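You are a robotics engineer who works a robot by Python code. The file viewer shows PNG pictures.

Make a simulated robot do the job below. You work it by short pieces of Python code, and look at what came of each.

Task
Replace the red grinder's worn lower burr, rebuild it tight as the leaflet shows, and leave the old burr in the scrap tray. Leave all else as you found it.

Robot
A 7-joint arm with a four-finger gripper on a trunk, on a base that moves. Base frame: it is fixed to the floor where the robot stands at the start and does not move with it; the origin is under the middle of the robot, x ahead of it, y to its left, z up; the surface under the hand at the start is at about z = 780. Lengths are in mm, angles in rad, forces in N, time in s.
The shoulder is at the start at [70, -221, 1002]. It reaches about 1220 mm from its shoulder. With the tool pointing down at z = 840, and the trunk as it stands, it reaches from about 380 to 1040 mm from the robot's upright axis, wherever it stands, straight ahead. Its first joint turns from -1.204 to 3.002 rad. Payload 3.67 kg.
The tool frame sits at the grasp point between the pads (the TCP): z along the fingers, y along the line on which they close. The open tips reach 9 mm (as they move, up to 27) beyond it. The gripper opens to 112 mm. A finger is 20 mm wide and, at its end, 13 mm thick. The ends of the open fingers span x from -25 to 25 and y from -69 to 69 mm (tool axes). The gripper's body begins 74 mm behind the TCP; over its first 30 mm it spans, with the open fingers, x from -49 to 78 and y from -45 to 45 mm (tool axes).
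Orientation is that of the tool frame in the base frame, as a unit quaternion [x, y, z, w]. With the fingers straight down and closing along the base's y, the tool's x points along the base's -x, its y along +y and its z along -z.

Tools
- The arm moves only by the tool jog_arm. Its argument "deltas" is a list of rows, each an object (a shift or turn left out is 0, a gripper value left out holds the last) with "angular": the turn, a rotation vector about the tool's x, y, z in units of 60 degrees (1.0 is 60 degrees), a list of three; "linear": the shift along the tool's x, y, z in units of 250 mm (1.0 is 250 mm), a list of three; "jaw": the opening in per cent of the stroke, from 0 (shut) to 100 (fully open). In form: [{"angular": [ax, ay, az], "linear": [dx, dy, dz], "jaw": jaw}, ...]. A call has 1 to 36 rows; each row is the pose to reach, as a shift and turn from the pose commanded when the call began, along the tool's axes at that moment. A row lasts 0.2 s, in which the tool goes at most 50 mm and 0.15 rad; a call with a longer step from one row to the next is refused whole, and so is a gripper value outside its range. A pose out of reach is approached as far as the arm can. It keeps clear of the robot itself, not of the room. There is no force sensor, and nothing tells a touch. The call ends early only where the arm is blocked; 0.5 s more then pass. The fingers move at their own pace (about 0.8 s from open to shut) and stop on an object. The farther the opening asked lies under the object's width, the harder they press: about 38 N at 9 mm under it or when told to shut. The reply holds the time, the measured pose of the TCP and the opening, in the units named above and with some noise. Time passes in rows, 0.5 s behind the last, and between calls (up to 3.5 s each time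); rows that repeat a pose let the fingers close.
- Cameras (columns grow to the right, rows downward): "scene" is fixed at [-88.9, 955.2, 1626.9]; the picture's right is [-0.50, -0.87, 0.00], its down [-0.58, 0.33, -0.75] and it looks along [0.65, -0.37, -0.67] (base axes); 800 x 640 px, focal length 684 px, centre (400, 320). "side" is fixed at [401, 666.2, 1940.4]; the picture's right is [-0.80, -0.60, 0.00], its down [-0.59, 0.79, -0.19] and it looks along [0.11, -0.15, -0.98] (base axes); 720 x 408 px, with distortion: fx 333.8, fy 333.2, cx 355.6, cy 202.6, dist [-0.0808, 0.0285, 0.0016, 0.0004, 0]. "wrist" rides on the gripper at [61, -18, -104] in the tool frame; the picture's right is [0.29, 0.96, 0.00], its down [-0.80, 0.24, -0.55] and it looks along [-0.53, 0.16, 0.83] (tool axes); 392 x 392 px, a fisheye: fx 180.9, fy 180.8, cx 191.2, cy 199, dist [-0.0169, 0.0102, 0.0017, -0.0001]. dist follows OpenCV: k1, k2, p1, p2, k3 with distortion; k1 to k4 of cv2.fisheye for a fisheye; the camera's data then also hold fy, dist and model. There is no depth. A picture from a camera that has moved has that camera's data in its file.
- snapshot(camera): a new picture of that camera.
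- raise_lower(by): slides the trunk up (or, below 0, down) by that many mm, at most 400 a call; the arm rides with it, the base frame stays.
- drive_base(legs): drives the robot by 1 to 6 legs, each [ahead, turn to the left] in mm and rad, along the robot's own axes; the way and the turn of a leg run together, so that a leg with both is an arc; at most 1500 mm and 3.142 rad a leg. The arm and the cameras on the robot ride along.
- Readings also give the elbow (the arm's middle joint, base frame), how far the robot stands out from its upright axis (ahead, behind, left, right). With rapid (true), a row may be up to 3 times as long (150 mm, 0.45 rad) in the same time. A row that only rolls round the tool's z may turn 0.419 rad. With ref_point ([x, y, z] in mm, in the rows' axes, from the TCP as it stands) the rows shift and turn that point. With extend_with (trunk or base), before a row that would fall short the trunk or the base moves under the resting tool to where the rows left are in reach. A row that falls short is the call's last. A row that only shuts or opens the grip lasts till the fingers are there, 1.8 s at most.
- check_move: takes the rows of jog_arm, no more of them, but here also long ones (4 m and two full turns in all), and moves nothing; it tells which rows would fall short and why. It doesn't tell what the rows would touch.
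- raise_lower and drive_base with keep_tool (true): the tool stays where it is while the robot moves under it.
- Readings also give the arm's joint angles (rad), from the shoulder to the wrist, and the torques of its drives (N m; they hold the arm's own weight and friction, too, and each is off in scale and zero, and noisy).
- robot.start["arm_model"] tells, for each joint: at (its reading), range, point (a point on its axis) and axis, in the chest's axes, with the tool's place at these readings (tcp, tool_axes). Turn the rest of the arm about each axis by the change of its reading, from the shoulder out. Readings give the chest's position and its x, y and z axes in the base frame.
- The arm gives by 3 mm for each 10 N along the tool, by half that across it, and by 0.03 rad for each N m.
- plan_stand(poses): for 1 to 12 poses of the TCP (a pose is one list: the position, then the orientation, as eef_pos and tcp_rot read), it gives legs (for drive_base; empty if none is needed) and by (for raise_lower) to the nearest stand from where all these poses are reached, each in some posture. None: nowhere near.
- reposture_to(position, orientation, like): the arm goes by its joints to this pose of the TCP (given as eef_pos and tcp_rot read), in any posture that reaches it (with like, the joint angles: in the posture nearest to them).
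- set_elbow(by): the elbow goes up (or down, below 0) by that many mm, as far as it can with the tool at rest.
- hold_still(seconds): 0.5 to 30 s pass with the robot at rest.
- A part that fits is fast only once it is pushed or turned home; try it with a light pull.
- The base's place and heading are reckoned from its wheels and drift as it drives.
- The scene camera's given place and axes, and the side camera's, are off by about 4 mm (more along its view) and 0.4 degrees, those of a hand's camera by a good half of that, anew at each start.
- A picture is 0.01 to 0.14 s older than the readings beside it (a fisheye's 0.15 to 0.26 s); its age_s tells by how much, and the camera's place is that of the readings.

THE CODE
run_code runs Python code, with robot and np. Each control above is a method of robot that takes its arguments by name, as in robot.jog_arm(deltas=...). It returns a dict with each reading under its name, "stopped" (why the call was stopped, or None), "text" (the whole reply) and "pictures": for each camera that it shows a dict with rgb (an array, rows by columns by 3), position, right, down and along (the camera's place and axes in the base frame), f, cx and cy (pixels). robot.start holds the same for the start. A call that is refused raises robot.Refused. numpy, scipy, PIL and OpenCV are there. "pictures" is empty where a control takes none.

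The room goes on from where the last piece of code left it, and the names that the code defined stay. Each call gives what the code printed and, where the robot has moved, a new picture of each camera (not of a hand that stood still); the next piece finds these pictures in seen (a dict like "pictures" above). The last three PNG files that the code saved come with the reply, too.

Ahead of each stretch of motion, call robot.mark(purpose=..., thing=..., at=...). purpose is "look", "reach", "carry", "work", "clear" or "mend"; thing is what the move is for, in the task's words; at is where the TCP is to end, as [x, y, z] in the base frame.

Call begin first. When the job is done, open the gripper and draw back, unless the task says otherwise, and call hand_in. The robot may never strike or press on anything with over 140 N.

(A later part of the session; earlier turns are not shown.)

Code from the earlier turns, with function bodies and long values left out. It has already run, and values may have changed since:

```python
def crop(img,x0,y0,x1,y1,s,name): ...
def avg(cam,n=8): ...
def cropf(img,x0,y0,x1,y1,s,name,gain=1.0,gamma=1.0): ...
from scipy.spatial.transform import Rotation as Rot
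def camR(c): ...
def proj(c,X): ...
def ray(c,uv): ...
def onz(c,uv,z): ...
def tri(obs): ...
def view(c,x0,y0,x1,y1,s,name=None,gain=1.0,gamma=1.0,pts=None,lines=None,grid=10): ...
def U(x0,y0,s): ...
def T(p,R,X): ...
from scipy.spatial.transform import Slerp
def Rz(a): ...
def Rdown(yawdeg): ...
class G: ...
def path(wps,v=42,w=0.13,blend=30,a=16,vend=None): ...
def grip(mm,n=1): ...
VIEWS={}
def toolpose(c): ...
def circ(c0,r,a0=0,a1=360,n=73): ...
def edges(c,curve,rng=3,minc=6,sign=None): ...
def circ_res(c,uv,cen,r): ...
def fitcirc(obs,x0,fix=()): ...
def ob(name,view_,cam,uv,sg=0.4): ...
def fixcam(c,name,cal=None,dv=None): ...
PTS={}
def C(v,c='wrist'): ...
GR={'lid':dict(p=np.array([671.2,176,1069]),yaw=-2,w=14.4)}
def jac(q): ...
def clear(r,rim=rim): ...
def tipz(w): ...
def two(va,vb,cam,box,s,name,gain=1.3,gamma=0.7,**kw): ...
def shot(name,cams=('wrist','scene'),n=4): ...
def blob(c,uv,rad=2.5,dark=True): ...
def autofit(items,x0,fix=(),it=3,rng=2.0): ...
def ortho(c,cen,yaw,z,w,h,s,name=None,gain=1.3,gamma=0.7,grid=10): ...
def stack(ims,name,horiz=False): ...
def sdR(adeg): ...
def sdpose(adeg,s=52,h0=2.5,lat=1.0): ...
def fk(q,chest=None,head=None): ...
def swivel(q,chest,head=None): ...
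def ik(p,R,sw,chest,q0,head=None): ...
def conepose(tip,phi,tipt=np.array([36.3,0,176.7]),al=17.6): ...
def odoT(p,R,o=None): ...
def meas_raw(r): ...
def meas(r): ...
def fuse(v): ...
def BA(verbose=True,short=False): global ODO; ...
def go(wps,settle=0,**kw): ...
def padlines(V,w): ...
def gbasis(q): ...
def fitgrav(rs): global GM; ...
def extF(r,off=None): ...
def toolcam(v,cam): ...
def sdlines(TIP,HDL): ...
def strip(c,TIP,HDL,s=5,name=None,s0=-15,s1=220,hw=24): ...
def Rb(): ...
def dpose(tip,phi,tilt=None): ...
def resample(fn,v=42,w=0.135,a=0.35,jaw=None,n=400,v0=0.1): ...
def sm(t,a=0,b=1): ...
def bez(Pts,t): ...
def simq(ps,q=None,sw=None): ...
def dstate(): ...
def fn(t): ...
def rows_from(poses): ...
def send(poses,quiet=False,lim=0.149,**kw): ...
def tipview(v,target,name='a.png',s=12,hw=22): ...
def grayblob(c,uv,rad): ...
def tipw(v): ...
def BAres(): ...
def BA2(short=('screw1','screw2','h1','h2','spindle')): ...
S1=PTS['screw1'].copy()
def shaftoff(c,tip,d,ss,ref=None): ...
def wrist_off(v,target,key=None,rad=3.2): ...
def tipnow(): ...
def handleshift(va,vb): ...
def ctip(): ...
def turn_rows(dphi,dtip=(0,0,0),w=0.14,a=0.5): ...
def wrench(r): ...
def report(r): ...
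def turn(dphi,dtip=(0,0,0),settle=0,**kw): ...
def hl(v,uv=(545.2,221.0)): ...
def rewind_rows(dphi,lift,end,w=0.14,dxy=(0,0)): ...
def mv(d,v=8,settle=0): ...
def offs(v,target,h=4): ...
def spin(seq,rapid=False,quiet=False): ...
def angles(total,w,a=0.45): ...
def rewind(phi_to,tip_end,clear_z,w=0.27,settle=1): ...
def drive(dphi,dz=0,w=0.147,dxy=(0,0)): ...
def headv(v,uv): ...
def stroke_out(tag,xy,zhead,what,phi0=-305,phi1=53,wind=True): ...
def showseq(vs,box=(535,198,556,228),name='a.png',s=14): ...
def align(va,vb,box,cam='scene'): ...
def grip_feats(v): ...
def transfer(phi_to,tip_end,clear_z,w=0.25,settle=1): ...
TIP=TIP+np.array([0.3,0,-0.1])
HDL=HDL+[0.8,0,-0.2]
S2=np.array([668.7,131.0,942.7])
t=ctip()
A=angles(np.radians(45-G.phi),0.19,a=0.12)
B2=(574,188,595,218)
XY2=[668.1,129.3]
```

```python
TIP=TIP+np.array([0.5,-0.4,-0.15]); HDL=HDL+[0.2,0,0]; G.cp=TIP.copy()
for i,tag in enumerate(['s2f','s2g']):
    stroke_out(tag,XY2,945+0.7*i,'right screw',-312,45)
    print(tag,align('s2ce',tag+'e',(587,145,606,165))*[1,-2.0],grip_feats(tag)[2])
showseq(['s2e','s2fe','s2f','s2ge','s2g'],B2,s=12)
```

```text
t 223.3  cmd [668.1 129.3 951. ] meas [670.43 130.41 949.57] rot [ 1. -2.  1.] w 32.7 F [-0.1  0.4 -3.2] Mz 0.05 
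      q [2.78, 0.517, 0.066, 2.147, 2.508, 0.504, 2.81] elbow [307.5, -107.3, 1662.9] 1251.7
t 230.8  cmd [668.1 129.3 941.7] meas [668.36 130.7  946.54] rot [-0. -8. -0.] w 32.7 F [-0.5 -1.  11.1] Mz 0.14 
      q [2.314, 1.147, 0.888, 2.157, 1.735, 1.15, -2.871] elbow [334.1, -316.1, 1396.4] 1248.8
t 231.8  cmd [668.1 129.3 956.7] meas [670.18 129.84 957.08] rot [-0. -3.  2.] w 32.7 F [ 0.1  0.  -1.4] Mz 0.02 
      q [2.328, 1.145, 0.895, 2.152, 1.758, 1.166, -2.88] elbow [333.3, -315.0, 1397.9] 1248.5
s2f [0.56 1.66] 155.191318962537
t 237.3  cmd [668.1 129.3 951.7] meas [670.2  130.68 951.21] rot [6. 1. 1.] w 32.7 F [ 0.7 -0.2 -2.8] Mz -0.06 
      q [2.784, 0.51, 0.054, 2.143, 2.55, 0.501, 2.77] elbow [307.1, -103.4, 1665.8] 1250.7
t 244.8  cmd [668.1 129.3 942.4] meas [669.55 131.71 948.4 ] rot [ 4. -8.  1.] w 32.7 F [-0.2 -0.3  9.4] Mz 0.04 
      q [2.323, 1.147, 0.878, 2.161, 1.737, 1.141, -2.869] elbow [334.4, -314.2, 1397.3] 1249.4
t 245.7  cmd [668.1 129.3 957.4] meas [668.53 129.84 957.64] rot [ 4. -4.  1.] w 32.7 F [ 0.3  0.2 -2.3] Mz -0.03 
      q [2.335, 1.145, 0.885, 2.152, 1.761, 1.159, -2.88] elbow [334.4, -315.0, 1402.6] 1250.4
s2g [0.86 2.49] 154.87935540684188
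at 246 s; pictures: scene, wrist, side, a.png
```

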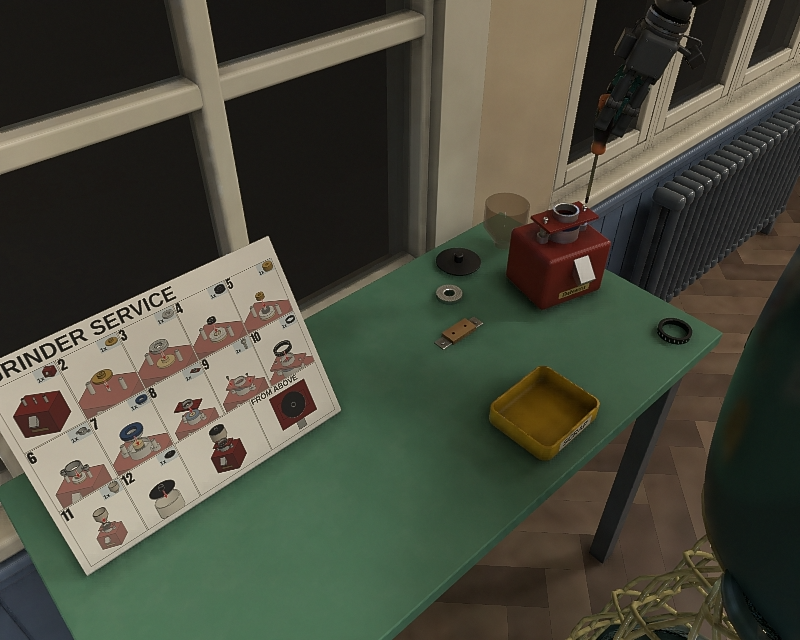

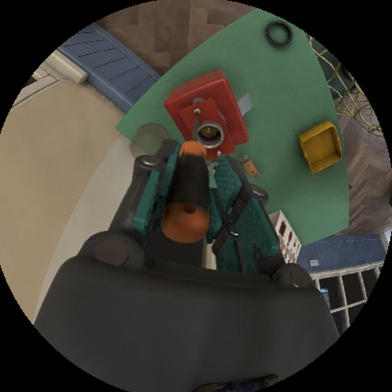

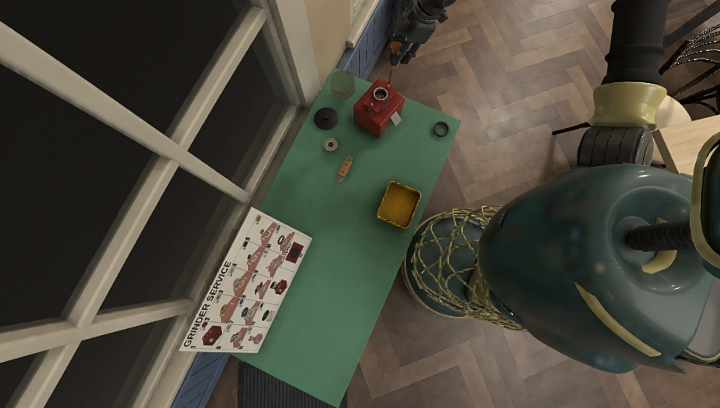

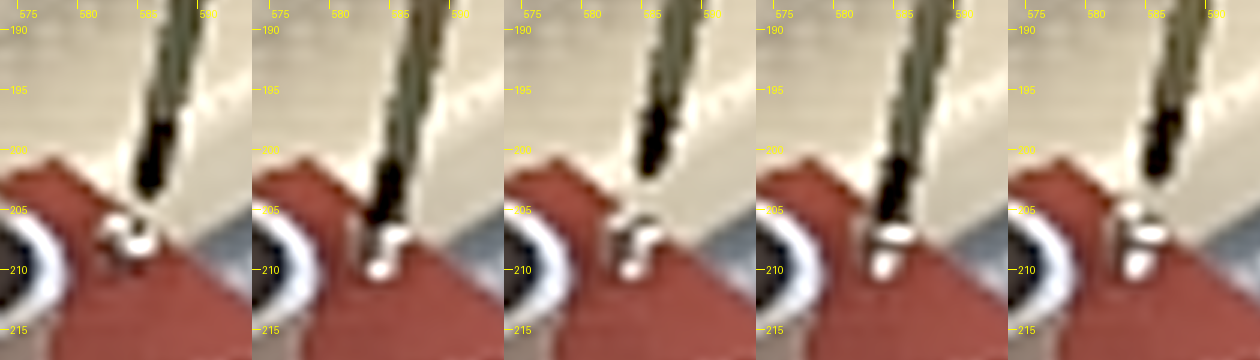

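```python
stroke_out('s2h',XY2,946.5,'right screw',-312,45)
print(align('s2ce','s2he',(587,145,606,165))*[1,-2.0],grip_feats('s2h')[2])
showseq(['s2ge','s2g','s2he','s2h'],B2,s=14)
view(C('s2h','scene'),530,195,600,235,16,'b.png',1.4,0.7,pts=[S1+[0,0,4],S2+[0,0,4]])
```

```text
t 251.4  cmd [668.1 129.3 952.5] meas [668.41 130.24 952.56] rot [ 9. -1.  4.] w 32.7 F [ 0.8  0.3 -4.6] Mz -0.1 
      q [2.786, 0.529, 0.066, 2.145, 2.512, 0.51, 2.8] elbow [306.2, -114.6, 1661.8] 1250.9
t 258.7  cmd [668.1 129.3 943.2] meas [669.3  131.76 948.74] rot [ 7. -9. -1.] w 32.3 F [-0.5  0.5  9.6] Mz -0.04 
      q [2.314, 1.152, 0.885, 2.161, 1.733, 1.141, -2.869] elbow [334.4, -315.4, 1395.6] 1252.6
t 259.6  cmd [668.1 129.3 958.2] meas [669.27 129.94 957.83] rot [ 3. -4. -1.] w 32.3 F [-0.   0.1 -1.3] Mz -0.08 
      q [2.306, 1.154, 0.915, 2.155, 1.744, 1.169, -2.871] elbow [334.4, -315.4, 1395.6] 1254.2
[0.82 3.1 ] 154.55125187846707
at 260 s; pictures: scene, wrist, side, a.png, b.png
```

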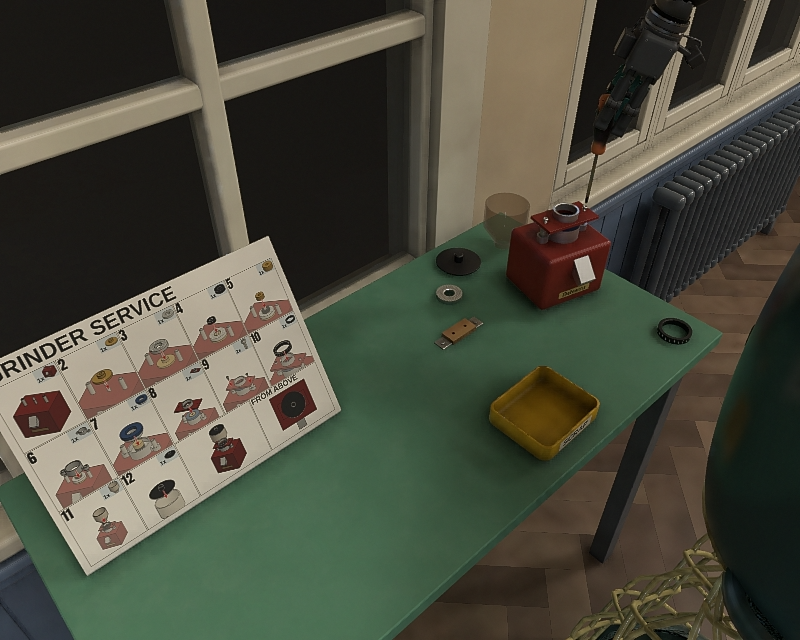

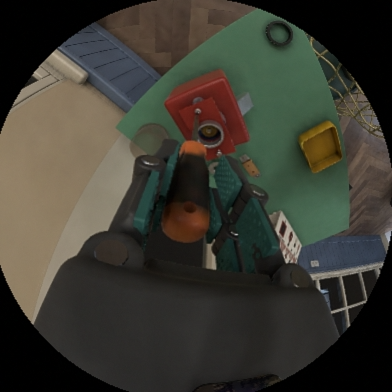

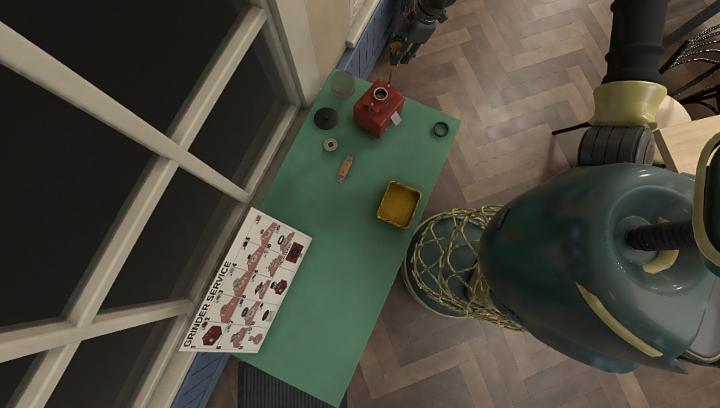

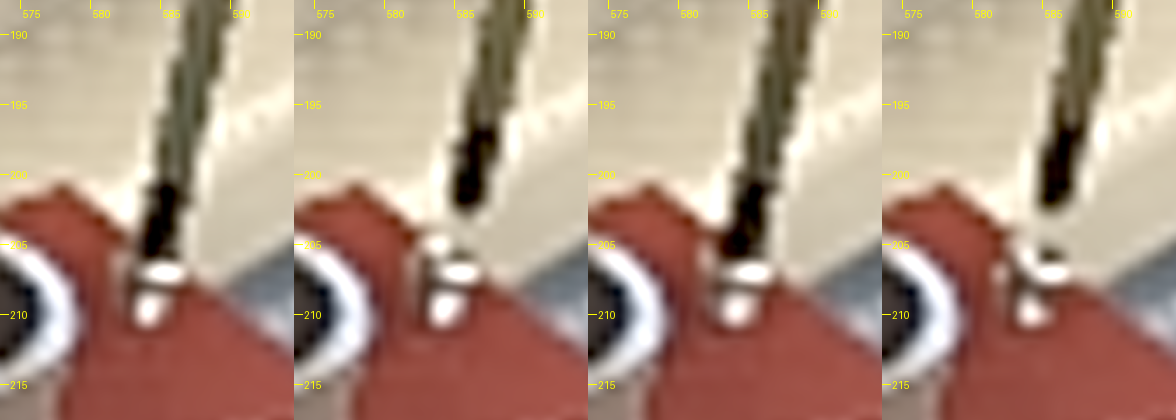

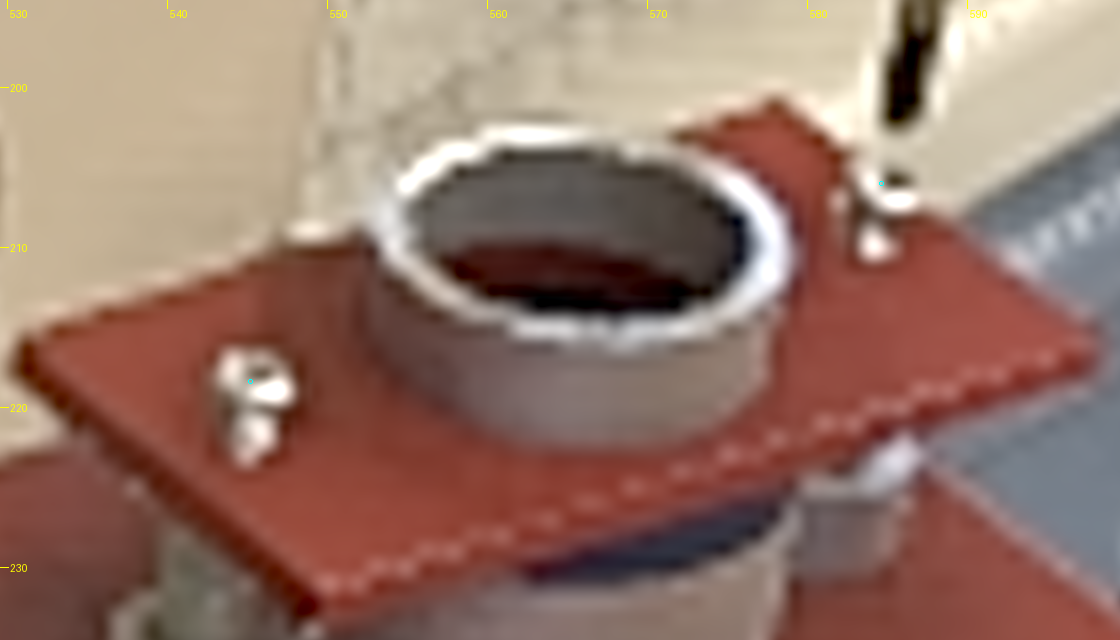

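```python
def lay_driver_rows(dz=-0.8):
    tipc,phic,_=dstate(); phic=G.phi
    pF=GR['sd']['p']+[-0.5,-1.5,dz]; RF=GR['sd']['R']
    keepp,keepR=G.p,G.R; G.p,G.R=pF,RF; _,phiF,tiltF=dstate(); G.p,G.R=keepp,keepR
    p0_=G.p.copy(); pA=pF+[0,0,12]
    def fn(t):
        R=dpose([0,0,0],phic+(phiF-phic)*sm(t,0,0.85),tiltF*sm(t,0.25,0.97))[1]
        return bez([p0_,p0_+[0,0,110],[630,400,1250],pA+[0,-10,220],pA],t),R
    ps=resample(fn)
    ps+=[(pF+[0,0,h],RF,G.jaw) for h in(7,3,0)]
    return ps
ps=lay_driver_rows(); print(len(ps))
tp=np.array([p+R@TIP for p,R,j in ps]); print(np.c_[tp,[p for p,R,j in ps]][::2]); Q=simq(ps); print(Q.min(0),Q.max(0),Q[-1])
print(robot.check_move(deltas=rows_from(ps))['text'])
```

```text
24
[[ 667.73  130.94  969.03  655.83  119.47 1145.07]
 [ 664.09  170.14 1013.09  651.5   159.42 1189.13]
 [ 649.23  246.19 1024.16  641.27  238.18 1200.62]
 [ 603.27  314.35 1009.54  629.62  314.37 1184.38]
 [ 552.95  365.36  992.57  619.25  374.03 1156.25]
 [ 505.98  407.98  977.6   609.52  424.56 1119.96]
 [ 464.89  446.68  962.02  599.92  469.93 1073.79]
 [ 431.98  483.73  937.99  590.17  511.9  1011.78]
 [ 413.07  512.99  896.19  582.25  543.34  937.69]
 [ 406.23  529.    833.83  578.08  559.82  861.73]
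 [ 405.71  532.    798.69  577.59  562.83  826.43]
 [ 405.71  532.    789.69  577.59  562.83  817.43]]
[ 1.3  -0.01  0.92  0.93  1.77  1.18 -2.89] [ 2.34  1.15  1.38  2.14  2.57  1.91 -2.06] [ 1.3  -0.01  1.2   0.93  2.52  1.91 -2.25]
every row is in reach
at 260 s; pictures: scene, wrist, side
```

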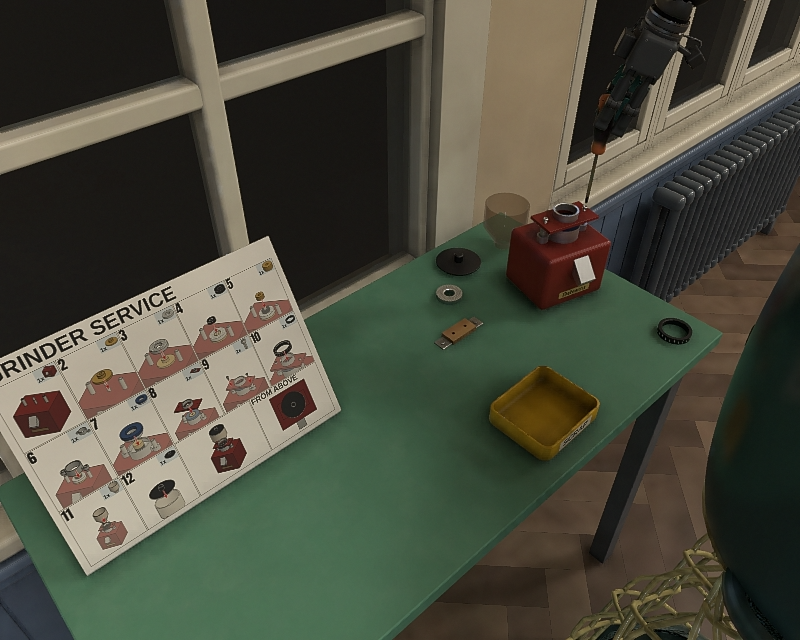

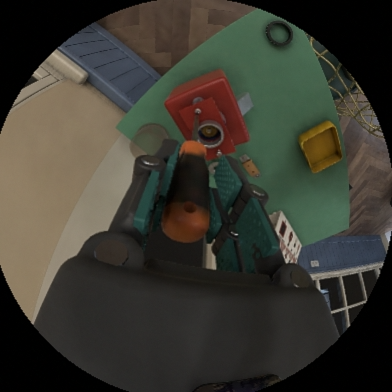

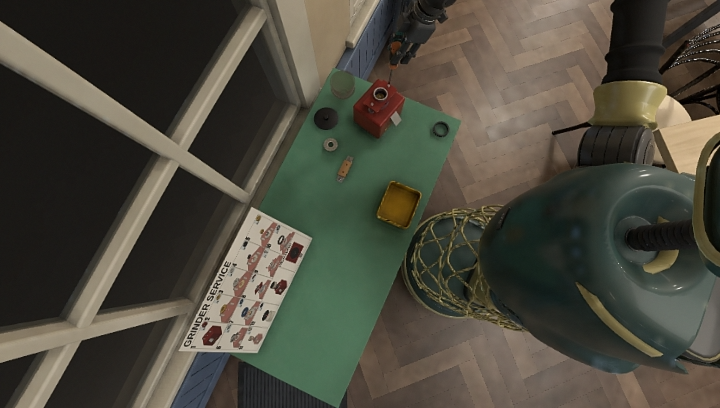

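```python
robot.mark(purpose='carry',thing='screwdriver back to its place',at=ps[-1][0].tolist())
send(ps)
G.cp=np.array([-25,0,27.]); report(G.last)
V=shot('sd4')
view(C('sd4','scene'),320,290,490,460,6,'b.png',1.4,0.7)
```

```text
t 264.7  cmd [405.71 532.   786.69] meas [406.31 533.61 787.11] rot [ 3. -0.  3.] w 32.3 F [-1.2 -0.5 -1.1] Mz -0.13 
      q [1.375, -0.042, 1.037, 0.941, 2.662, 1.861, -2.32] elbow [575.5, 241.5, 1130.6] 1251.9
t 264.7  cmd [561.02 559.97 781.7 ] meas [561.55 561.98 782.26] rot [ 3. -0.  3.] w 32.3 F [-0.8 -0.2 -1.7] Mz -0.04 
      q [1.375, -0.042, 1.037, 0.941, 2.662, 1.861, -2.32] elbow [575.5, 241.5, 1130.6] 1251.9
at 265 s; pictures: scene, wrist, side, b.png
```

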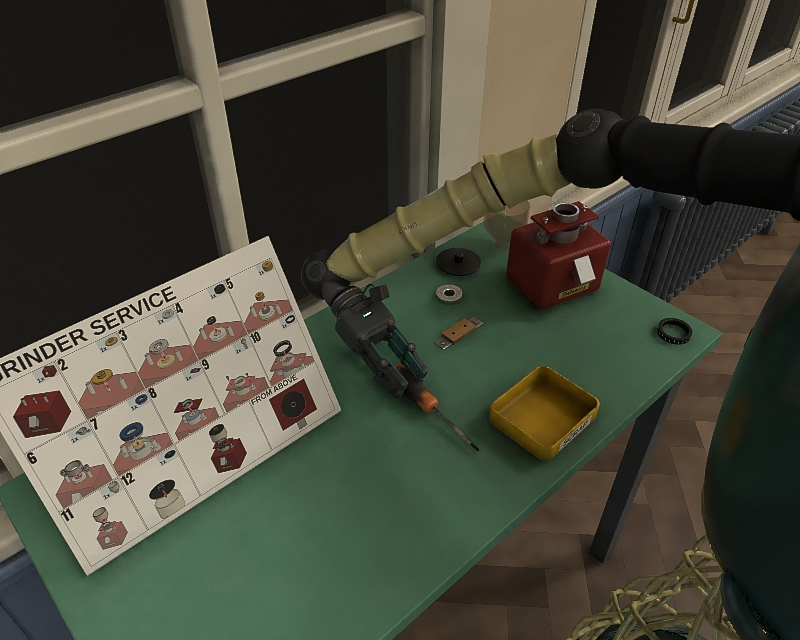

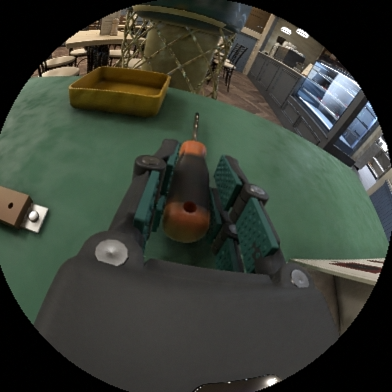

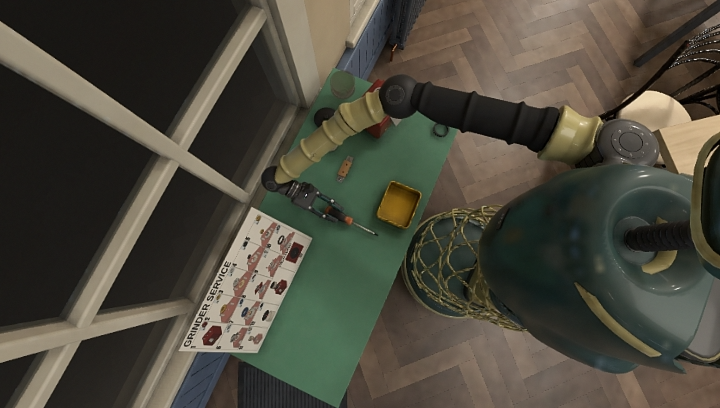

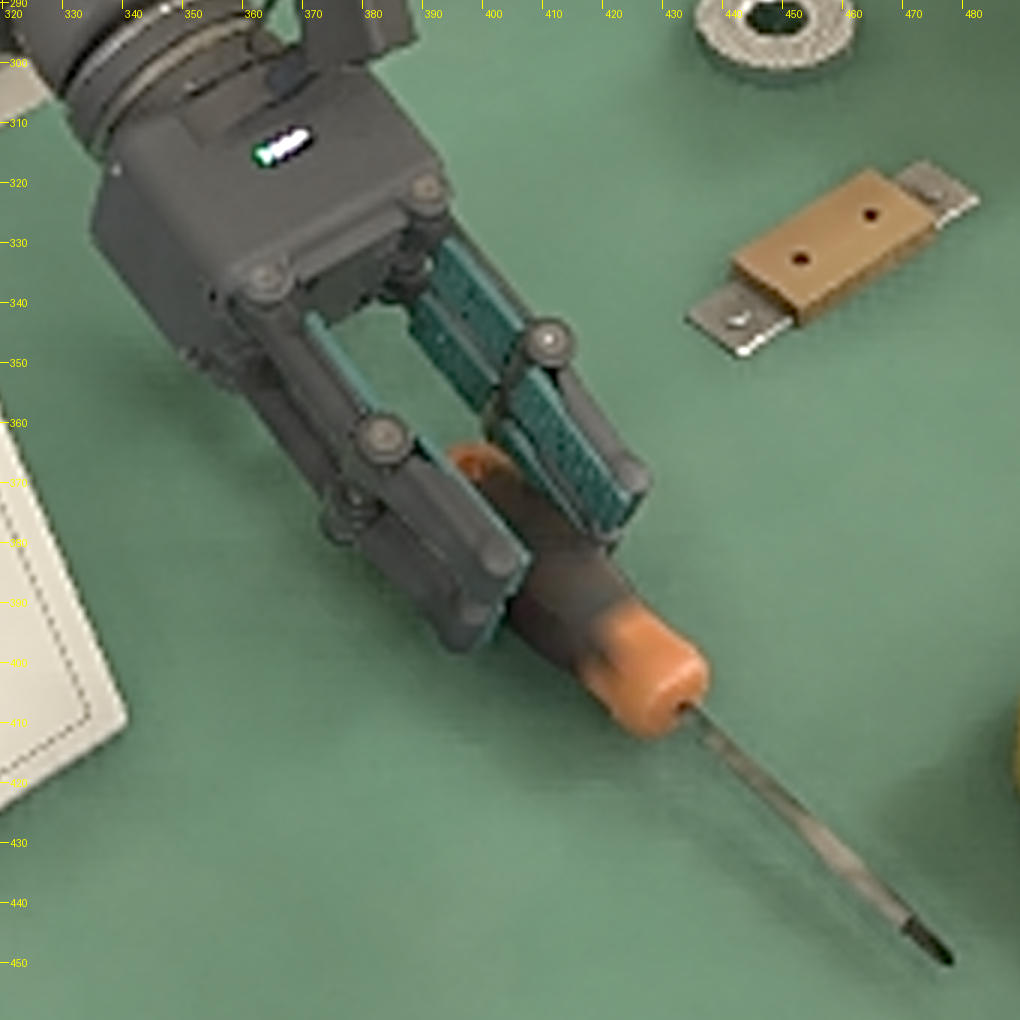

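```python
mv([0,0,-1.8])
GR['sd']['park']=G.p.copy()
robot.mark(purpose='clear',thing='screwdriver',at=(G.p+[0,0,70]).tolist())
grip(48)
V=shot('sd5')
GP=np.array([18.5,0,26.5])     # grip point for a screw, at the fingers' ends
def gpose(X,yaw,pt=None):
    R=Rdown(yaw); return np.asarray(X,float)-R@(GP if pt is None else pt),R
G.cp=GP.copy()
pH,RH=gpose([S1[0]-0.5,S1[1]-0.7,957],50)
Rm=Slerp([0,1],Rot.from_matrix([G.R,RH]))
ps=path([(G.p+[0,0,70],G.R,48),([625,400,1030],Rm(0.65).as_matrix(),30),(pH+[0,0,35],RH,20),(pH,RH,20,10)],blend=45)
Q=simq(ps); print(len(ps),Q[-1],robot.check_move(deltas=rows_from(ps))['text'])
robot.mark(purpose='reach',thing='left screw',at=pH.tolist())
send(ps+[ps[-1]])
V=shot('p1a',n=8)
view(C('p1a'),150,100,250,200,10,'a.png',1.3,0.7,pts=[S1+[0,0,4],S2+[0,0,4],T(V['pt'],V['Rt'],GP)])
view(C('p1a','scene'),500,160,610,260,9,'b.png',1.4,0.7)
```

```text
t 265.2  cmd [561.02 559.97 779.9 ] meas [560.48 561.96 780.24] rot [ 5. -1.  1.] w 32.3 F [ 0.  -0.1 -1.7] Mz -0.05 
      q [1.374, -0.044, 1.037, 0.939, 2.66, 1.861, -2.321] elbow [573.7, 241.6, 1131.0] 1251.9
t 265.8  cmd [561.02 559.97 779.9 ] meas [560.58 561.87 780.14] rot [ 6. -1.  3.] w 47.8 F [ 0.3  0.5 -0.3] Mz 0.13 
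      q [1.374, -0.044, 1.037, 0.937, 2.66, 1.861, -2.323] elbow [572.5, 242.2, 1129.5] 1251.9
19 [ 1.95  0.78  0.99  1.97  1.71  1.19 -2.8 ] every row is in reach
t 270.1  cmd [671.81 218.37 957.  ] meas [672.49 220.   957.69] rot [ 7. -1.  1.] w 20.4 F [-0.4  0.4 -1.1] Mz 0.01 
      q [1.944, 0.787, 0.997, 1.969, 1.707, 1.19, -2.798] elbow [496.1, -174.1, 1377.2] 1252.5
at 270 s; pictures: scene, wrist, side, a.png, b.png
```

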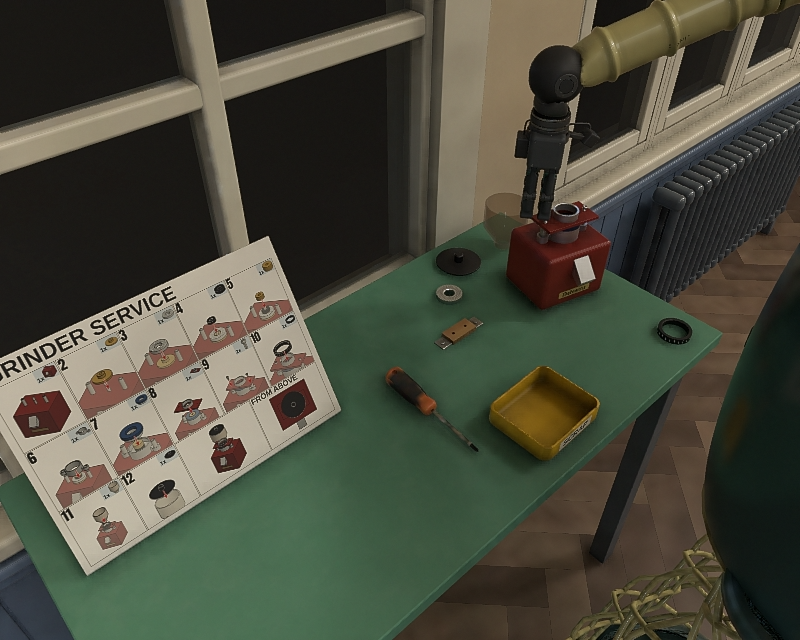

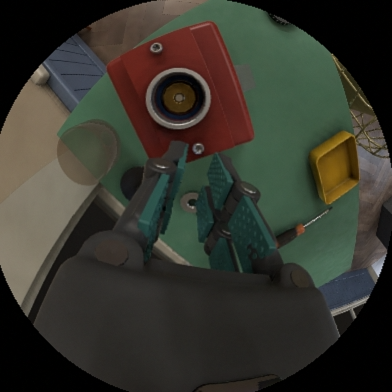

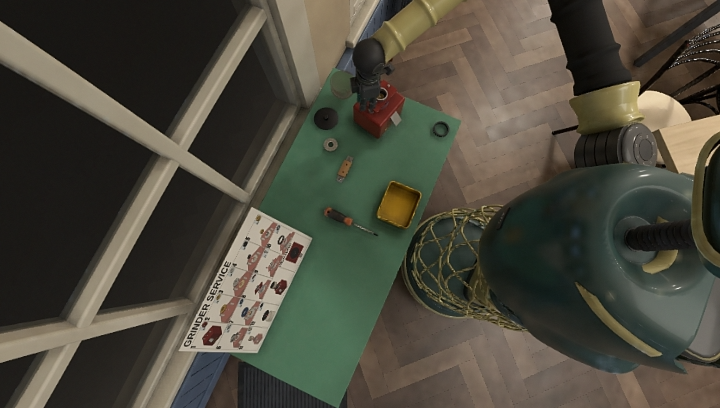

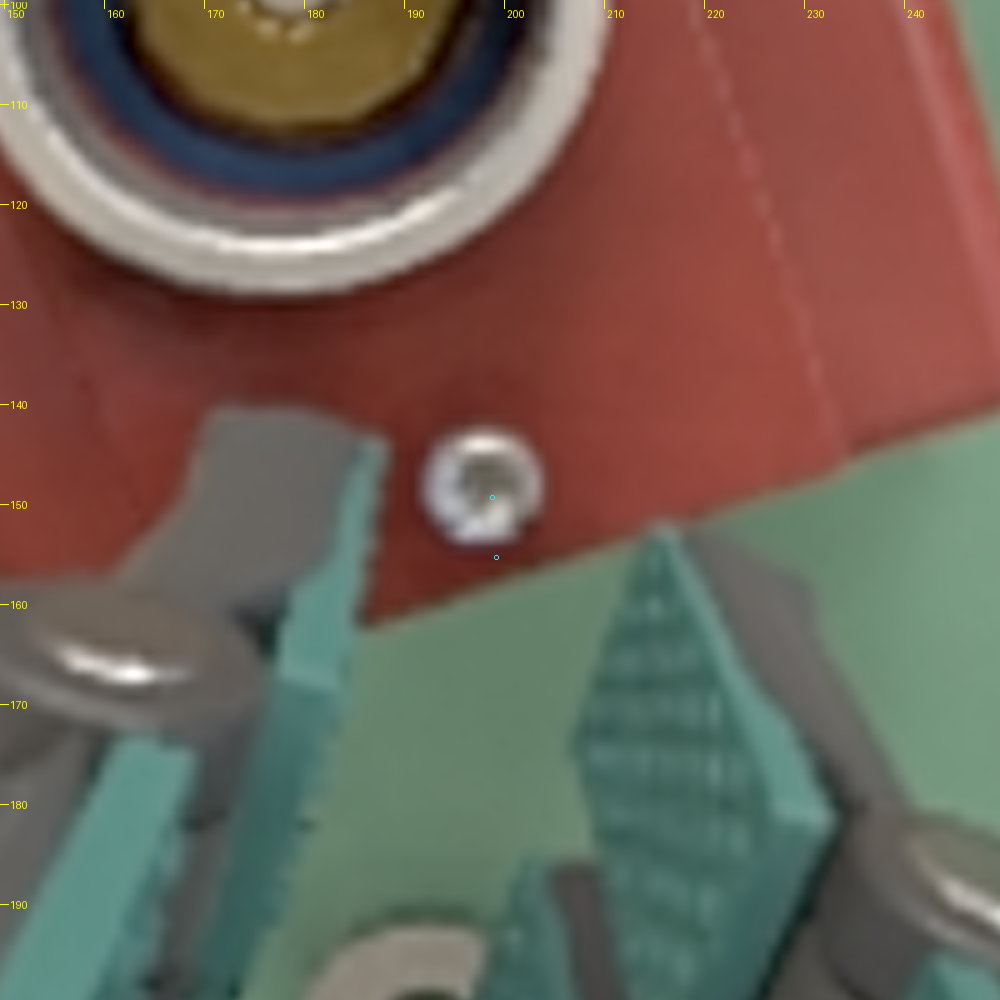

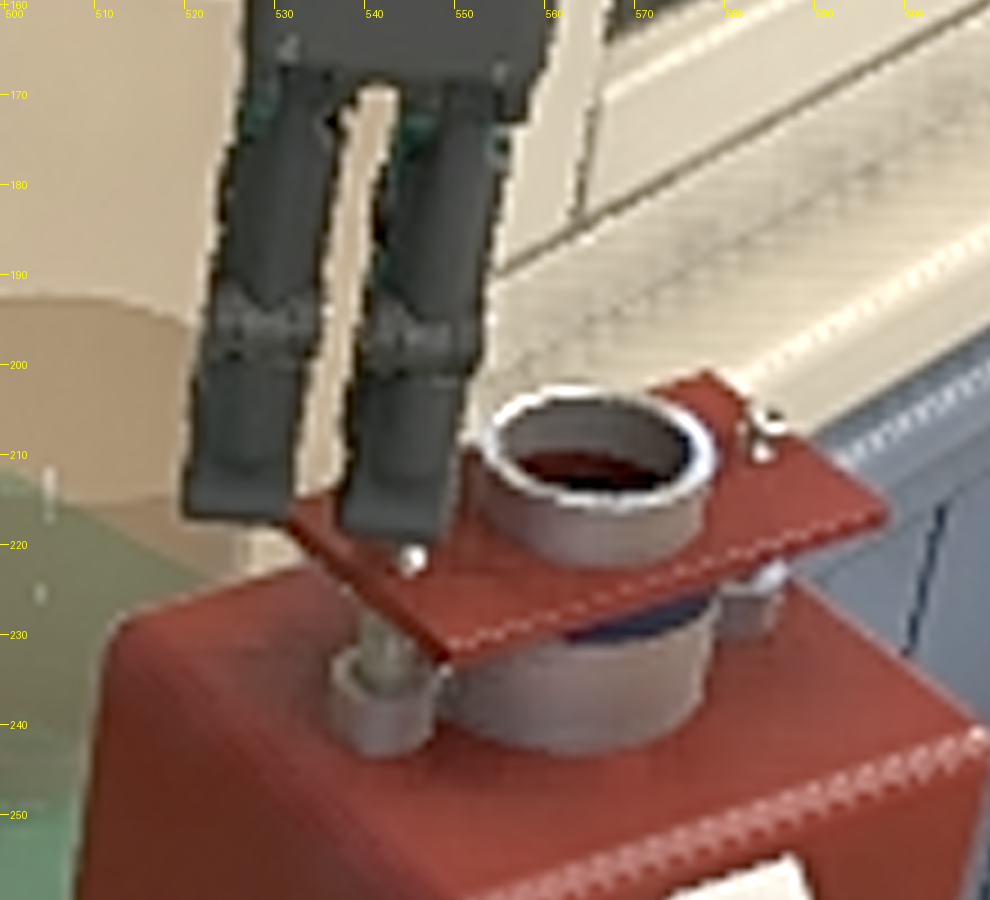

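```python
def in_tool(v,X): V=VIEWS[v]; return V['Rt'].T@(np.asarray(X)-V['pt'])
c=C('p1a'); x=autofit([(c,0,360)],[*onz(c,(197.85,148.2),945)[0],4.7],fix=(2,),rng=1.5); print(x,in_tool('p1a',x[0][:3]))
xn=autofit([(c,0,360)],[670.9,174.7,953,23.2],rng=1.5); print('neck',xn)
xn=autofit([(c,0,360)],[670.9,174.7,953,23.2],fix=(3,),rng=1.5); print('neck',xn)
V=VIEWS['p1a']; gpw=T(V['pt'],V['Rt'],GP); print('gp',gpw,'cmd',G.p+G.R@GP)
```

```text
(array([672.74, 218.44, 945.  ,   4.57]), 0.28, [60]) [20.11 -1.06 38.6 ]
neck (array([  840.4 ,   179.36, -1208.2 ,   398.75]), 0.08, [60])
neck (array([670.51, 174.55, 952.61,  23.2 ]), 0.08, [60])
gp [672.94 220.27 957.11] cmd [671.81 218.37 957.  ]
at 270 s; pictures: none, as the robot has not moved
```

```python
p=G.p+[-0.2,-1.8,-14.4]
robot.mark(purpose='reach',thing='left screw',at=p.tolist())
go([(p+[0,0,7],None,17),(p,None,17,5)],v=10,blend=2)
V=shot('p1b',n=4)
grip(3)
V=shot('p1c',n=4)
GR['s1']=dict(p=G.p.copy(),R=G.R.copy())
robot.mark(purpose='carry',thing='left screw',at=(G.p+[0,0,16]).tolist())
go([(G.p+[0,0,5],None,None,3),(G.p+[0,0,18],None,None,8)],blend=1)
V=shot('p1d',n=6)
stack([view(C(v),175,130,225,185,8,None,1.3,0.7) for v in('p1b','p1c','p1d')],'a.png',True)
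stack([view(C(v,'scene'),520,190,570,245,8,None,1.4,0.7) for v in('p1b','p1c','p1d')],'b.png',True)
```

```text
t 271.0  cmd [671.61 216.57 942.6 ] meas [671.27 217.56 941.62] rot [6. 1. 3.] w 17.3 F [-0.3 -0.3 -1.3] Mz -0.02 
      q [1.929, 0.787, 0.986, 1.967, 1.689, 1.173, -2.794] elbow [499.7, -177.3, 1370.0] 1252.5
t 271.7  cmd [671.61 216.57 942.6 ] meas [671.74 218.15 942.04] rot [10. -2.  3.] w 8.7 F [ 0.3  0.6 -0.6] Mz 0.04 
      q [1.929, 0.787, 0.986, 1.967, 1.689, 1.173, -2.794] elbow [499.7, -177.3, 1370.0] 1252.5
t 273.1  cmd [671.61 216.57 960.6 ] meas [672.14 218.75 960.54] rot [10. -2.  3.] w 8.7 F [ 0.   0.6 -1. ] Mz 0.05 
      q [1.951, 0.792, 0.995, 1.97, 1.712, 1.192, -2.801] elbow [493.3, -179.3, 1377.4] 1252.5
at 273 s; pictures: scene, wrist, side, a.png, b.png
```

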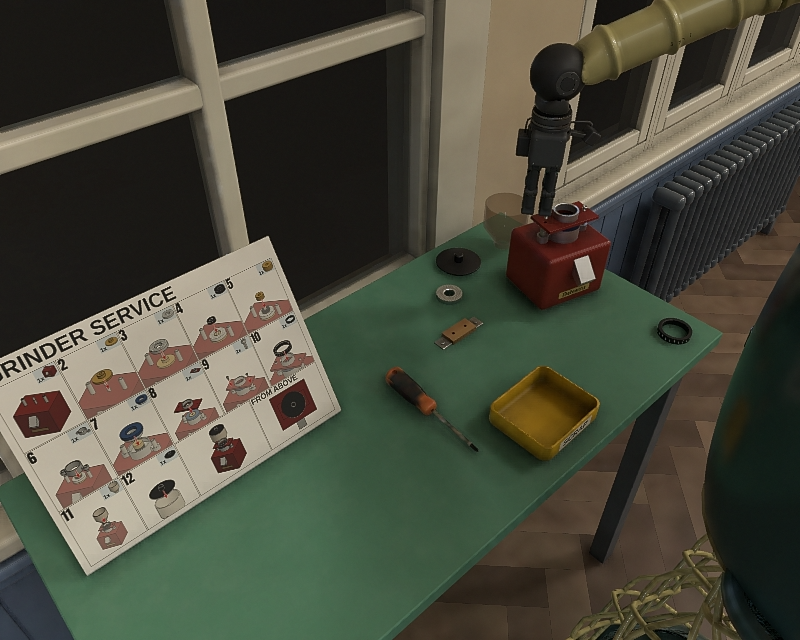

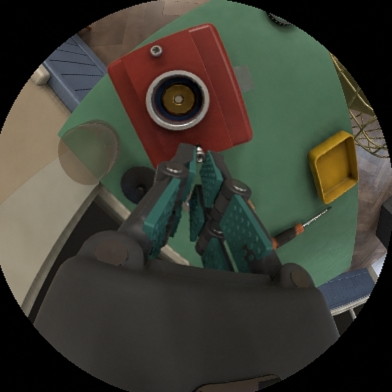

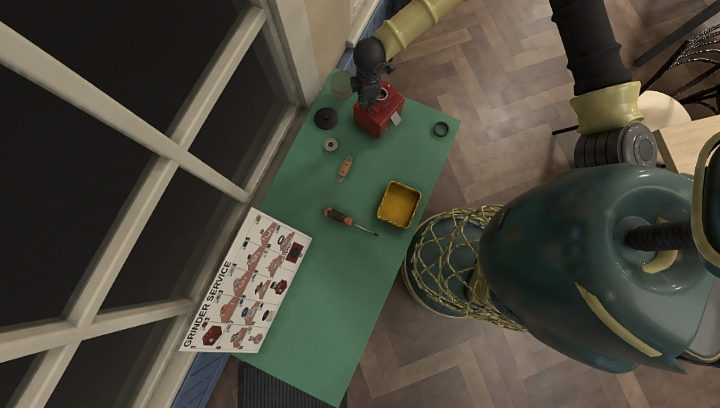

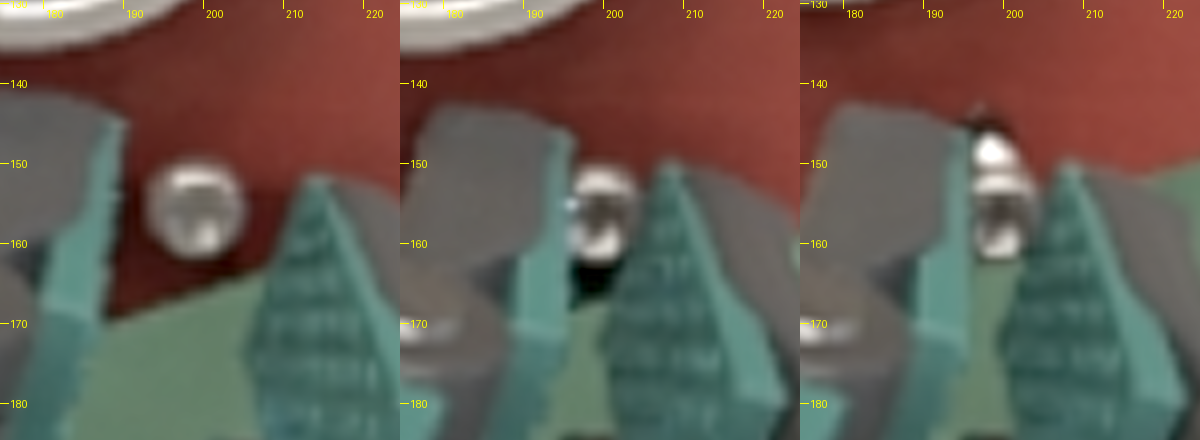

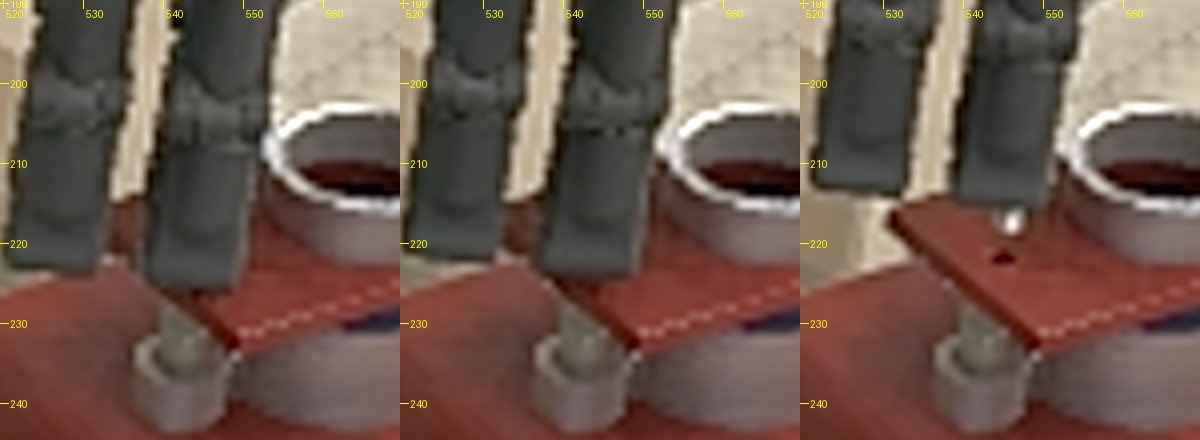

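```python
ST=np.array([18.2,-0.2,40.8]); G.cp=ST.copy()
ct=toolcam('p1d','wrist'); print(proj(ct,[[18.2,-0.2,23.8],ST]), onz(C('p1d','scene'),(545,221.8),939.5))
H1,H2=PTS['h1'].copy(),PTS['h2'].copy(); HY=12
pH,RH=gpose(H2+[-0.3,-1.2,20],HY,ST)
ps=path([(G.p+[0,10,25],G.R,None),(pH+[0,-10,175],RH,None),(pH+[0,0,15],RH,None),(pH,RH,None,8)],blend=40)
tp=np.array([p+R@ST for p,R,j in ps]); print(tp[:8])
robot.mark(purpose='carry',thing='left screw to the screw holder',at=pH.tolist())
send(ps+[ps[-1]])
V=shot('h2a',n=8)
view(C('h2a'),140,105,260,195,9,'a.png',1.3,0.7,pts=[H1,H2,T(V['pt'],V['Rt'],ST)])
view(C('h2a','scene'),420,280,500,360,10,'b.png',1.4,0.7,pts=[H1,H2,T(V['pt'],V['Rt'],ST)])
```

```text
[[198.93 156.79]
 [198.13 149.76]] [[671.91 218.57 939.5 ]]
[[671.96 220.53 955.93]
 [670.45 234.41 971.53]
 [664.2  267.55 974.46]
 [657.76 302.84 977.16]
 [651.57 338.29 979.87]
 [645.62 373.87 982.58]
 [640.91 403.59 976.96]
 [639.33 415.79 949.6 ]]
t 276.6  cmd [639.32 423.63 810.6 ] meas [640.25 426.33 811.02] rot [ 4. -4.  1.] w 8.7 F [ 0.   0.3 -1. ] Mz 0.0 
      q [1.773, 0.367, 0.953, 1.803, 1.644, 1.0, -1.855] elbow [588.5, 30.3, 1330.5] 1252.5
at 277 s; pictures: scene, wrist, side, a.png, b.png
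```

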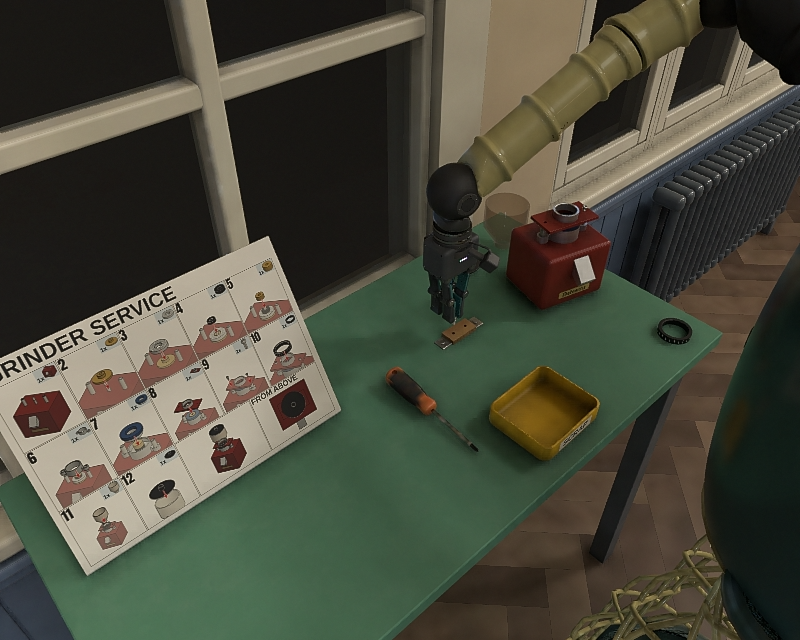

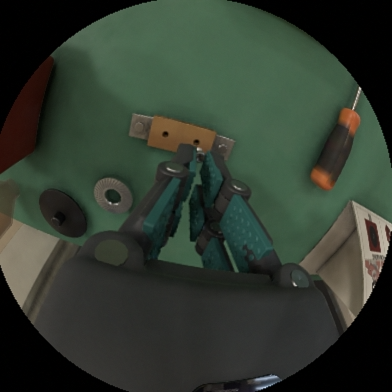

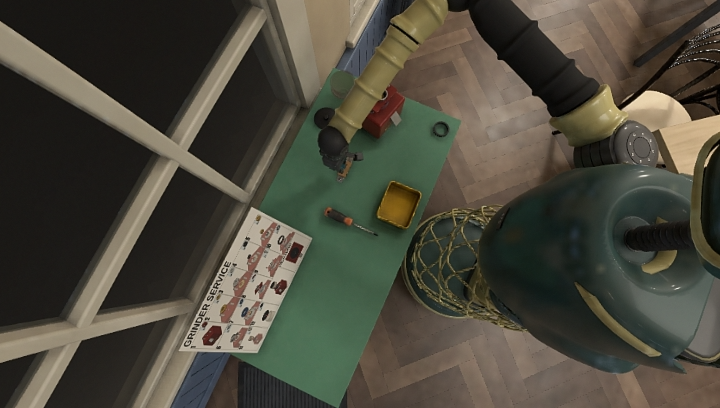

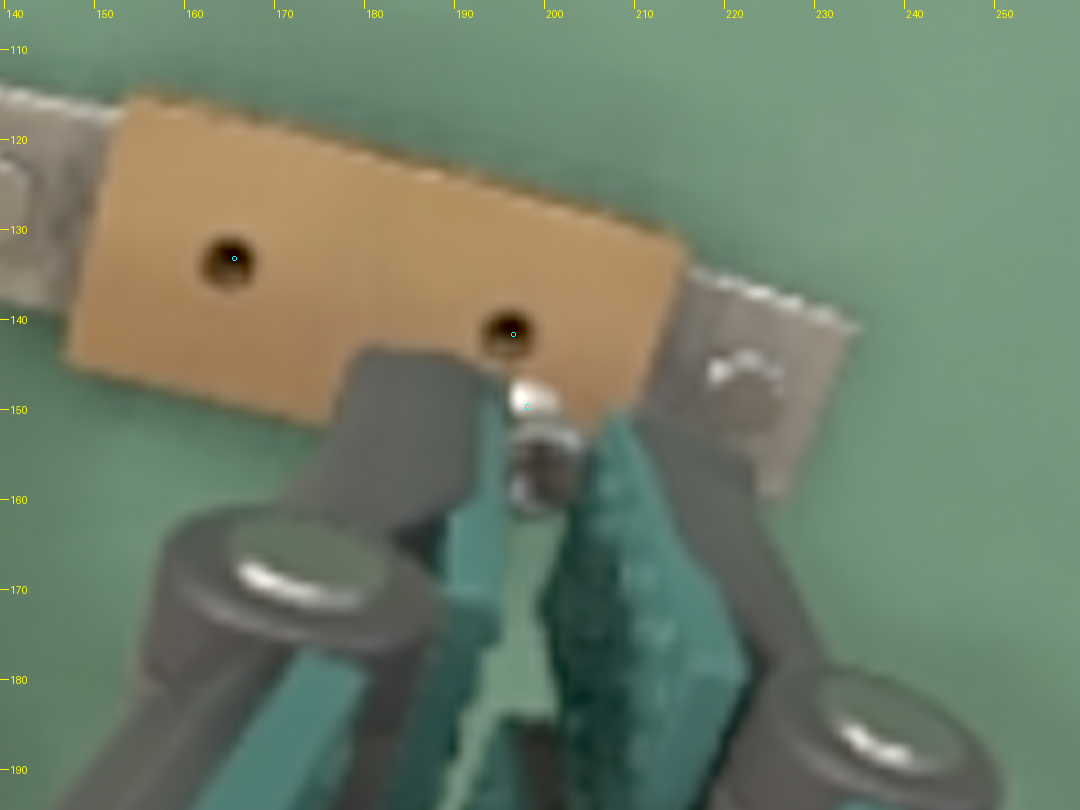

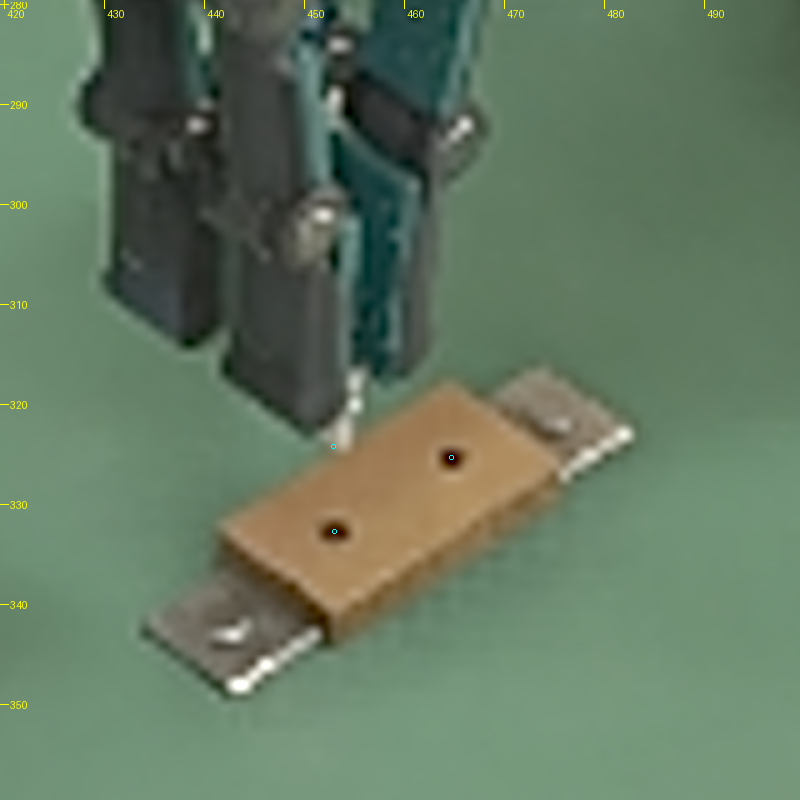

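```python
def holefit(v,X,r=2.8):
    c=C(v); b=blob(c,proj(c,X)[0],3.5); x0=onz(c,b,X[2])[0]
    return autofit([(c,0,360)],[*x0,r],fix=(2,),rng=1.2)
for H in(H1,H2):
    x=holefit('h2a',H); print(x,in_tool('h2a',x[0][:3]))
a=holefit('h2a',H1)[0]; b=holefit('h2a',H2)[0]; print(np.linalg.norm(a[:2]-b[:2]))
print(T(VIEWS['h2a']['pt'],VIEWS['h2a']['Rt'],ST))
ct=toolcam('h2a','wrist')
view(ct,188,138,212,166,30,'a.png',1.2,0.8,lines=[circ(ST,2.5),circ(ST-[0,0,16],4.7),circ(ST-[0,0,18],4.7)],grid=2)
```

```text
(array([646.7 , 395.39, 790.35,   2.71]), 0.1, [60]) [ 18.48 -31.51  61.41]
(array([640.15, 424.39, 790.6 ,   2.69]), 0.11, [60]) [18.84 -1.78 61.21]
29.730352934349327
[640.36 426.02 811.02]
at 277 s; pictures: a.png
```

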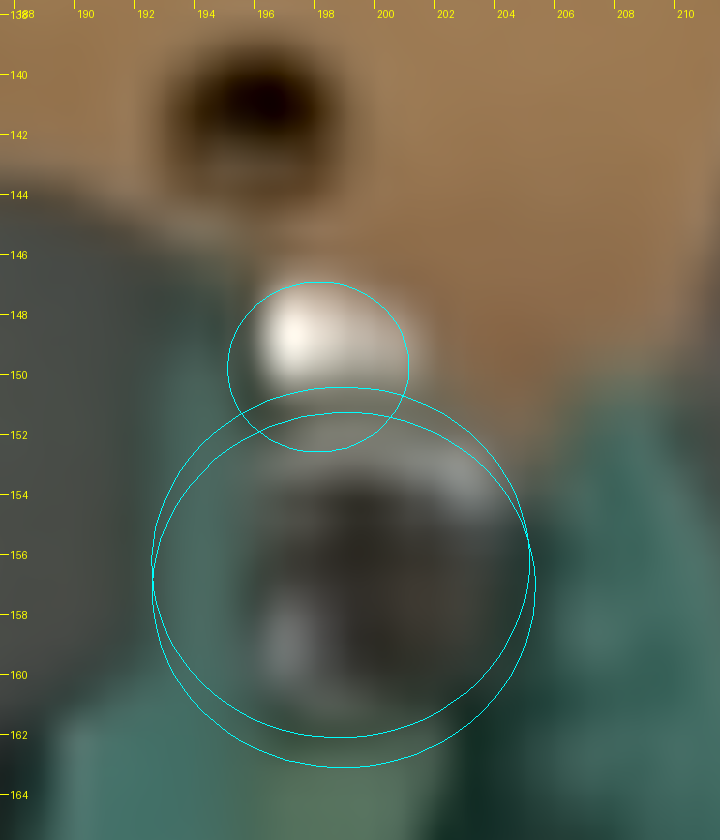

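```python
ST=np.array([18.5,0.25,40.8]); G.cp=ST.copy()
HD=(b[:3]-a[:3])/np.linalg.norm(b[:2]-a[:2])*30; HD[2]=0; HZ=789.6
H1[2]=H2[2]=HZ
go([(G.p+[0.4,-1.8,-10],None,None),(G.p+[0.4,-1.8,-18.5],None,None,4)],v=8,blend=2,settle=1)
V=shot('h2b',n=8)
x=holefit('h2b',H1); print(x,in_tool('h2b',x[0][:3]+HD),'tip',ST)
view(C('h2b'),150,115,230,175,12,'a.png',1.3,0.7,lines=[circ(x[0][:3],2.7),circ(x[0][:3]+HD,2.7)])
```

```text
t 277.6  cmd [639.33 422.21 792.1 ] meas [638.97 424.71 791.82] rot [ 4. -4.  1.] w 8.7 F [-0.7 -0.5  0.1] Mz -0.02 
      q [1.751, 0.361, 0.941, 1.789, 1.625, 0.983, -1.852] elbow [591.6, 31.3, 1319.0] 1252.5
(array([645.34, 395.6 , 789.6 ,   2.68]), 0.11, [60]) [19.49  0.47 43.51] tip [18.5   0.25 40.8 ]
at 278 s; pictures: scene, wrist, side, a.png
```

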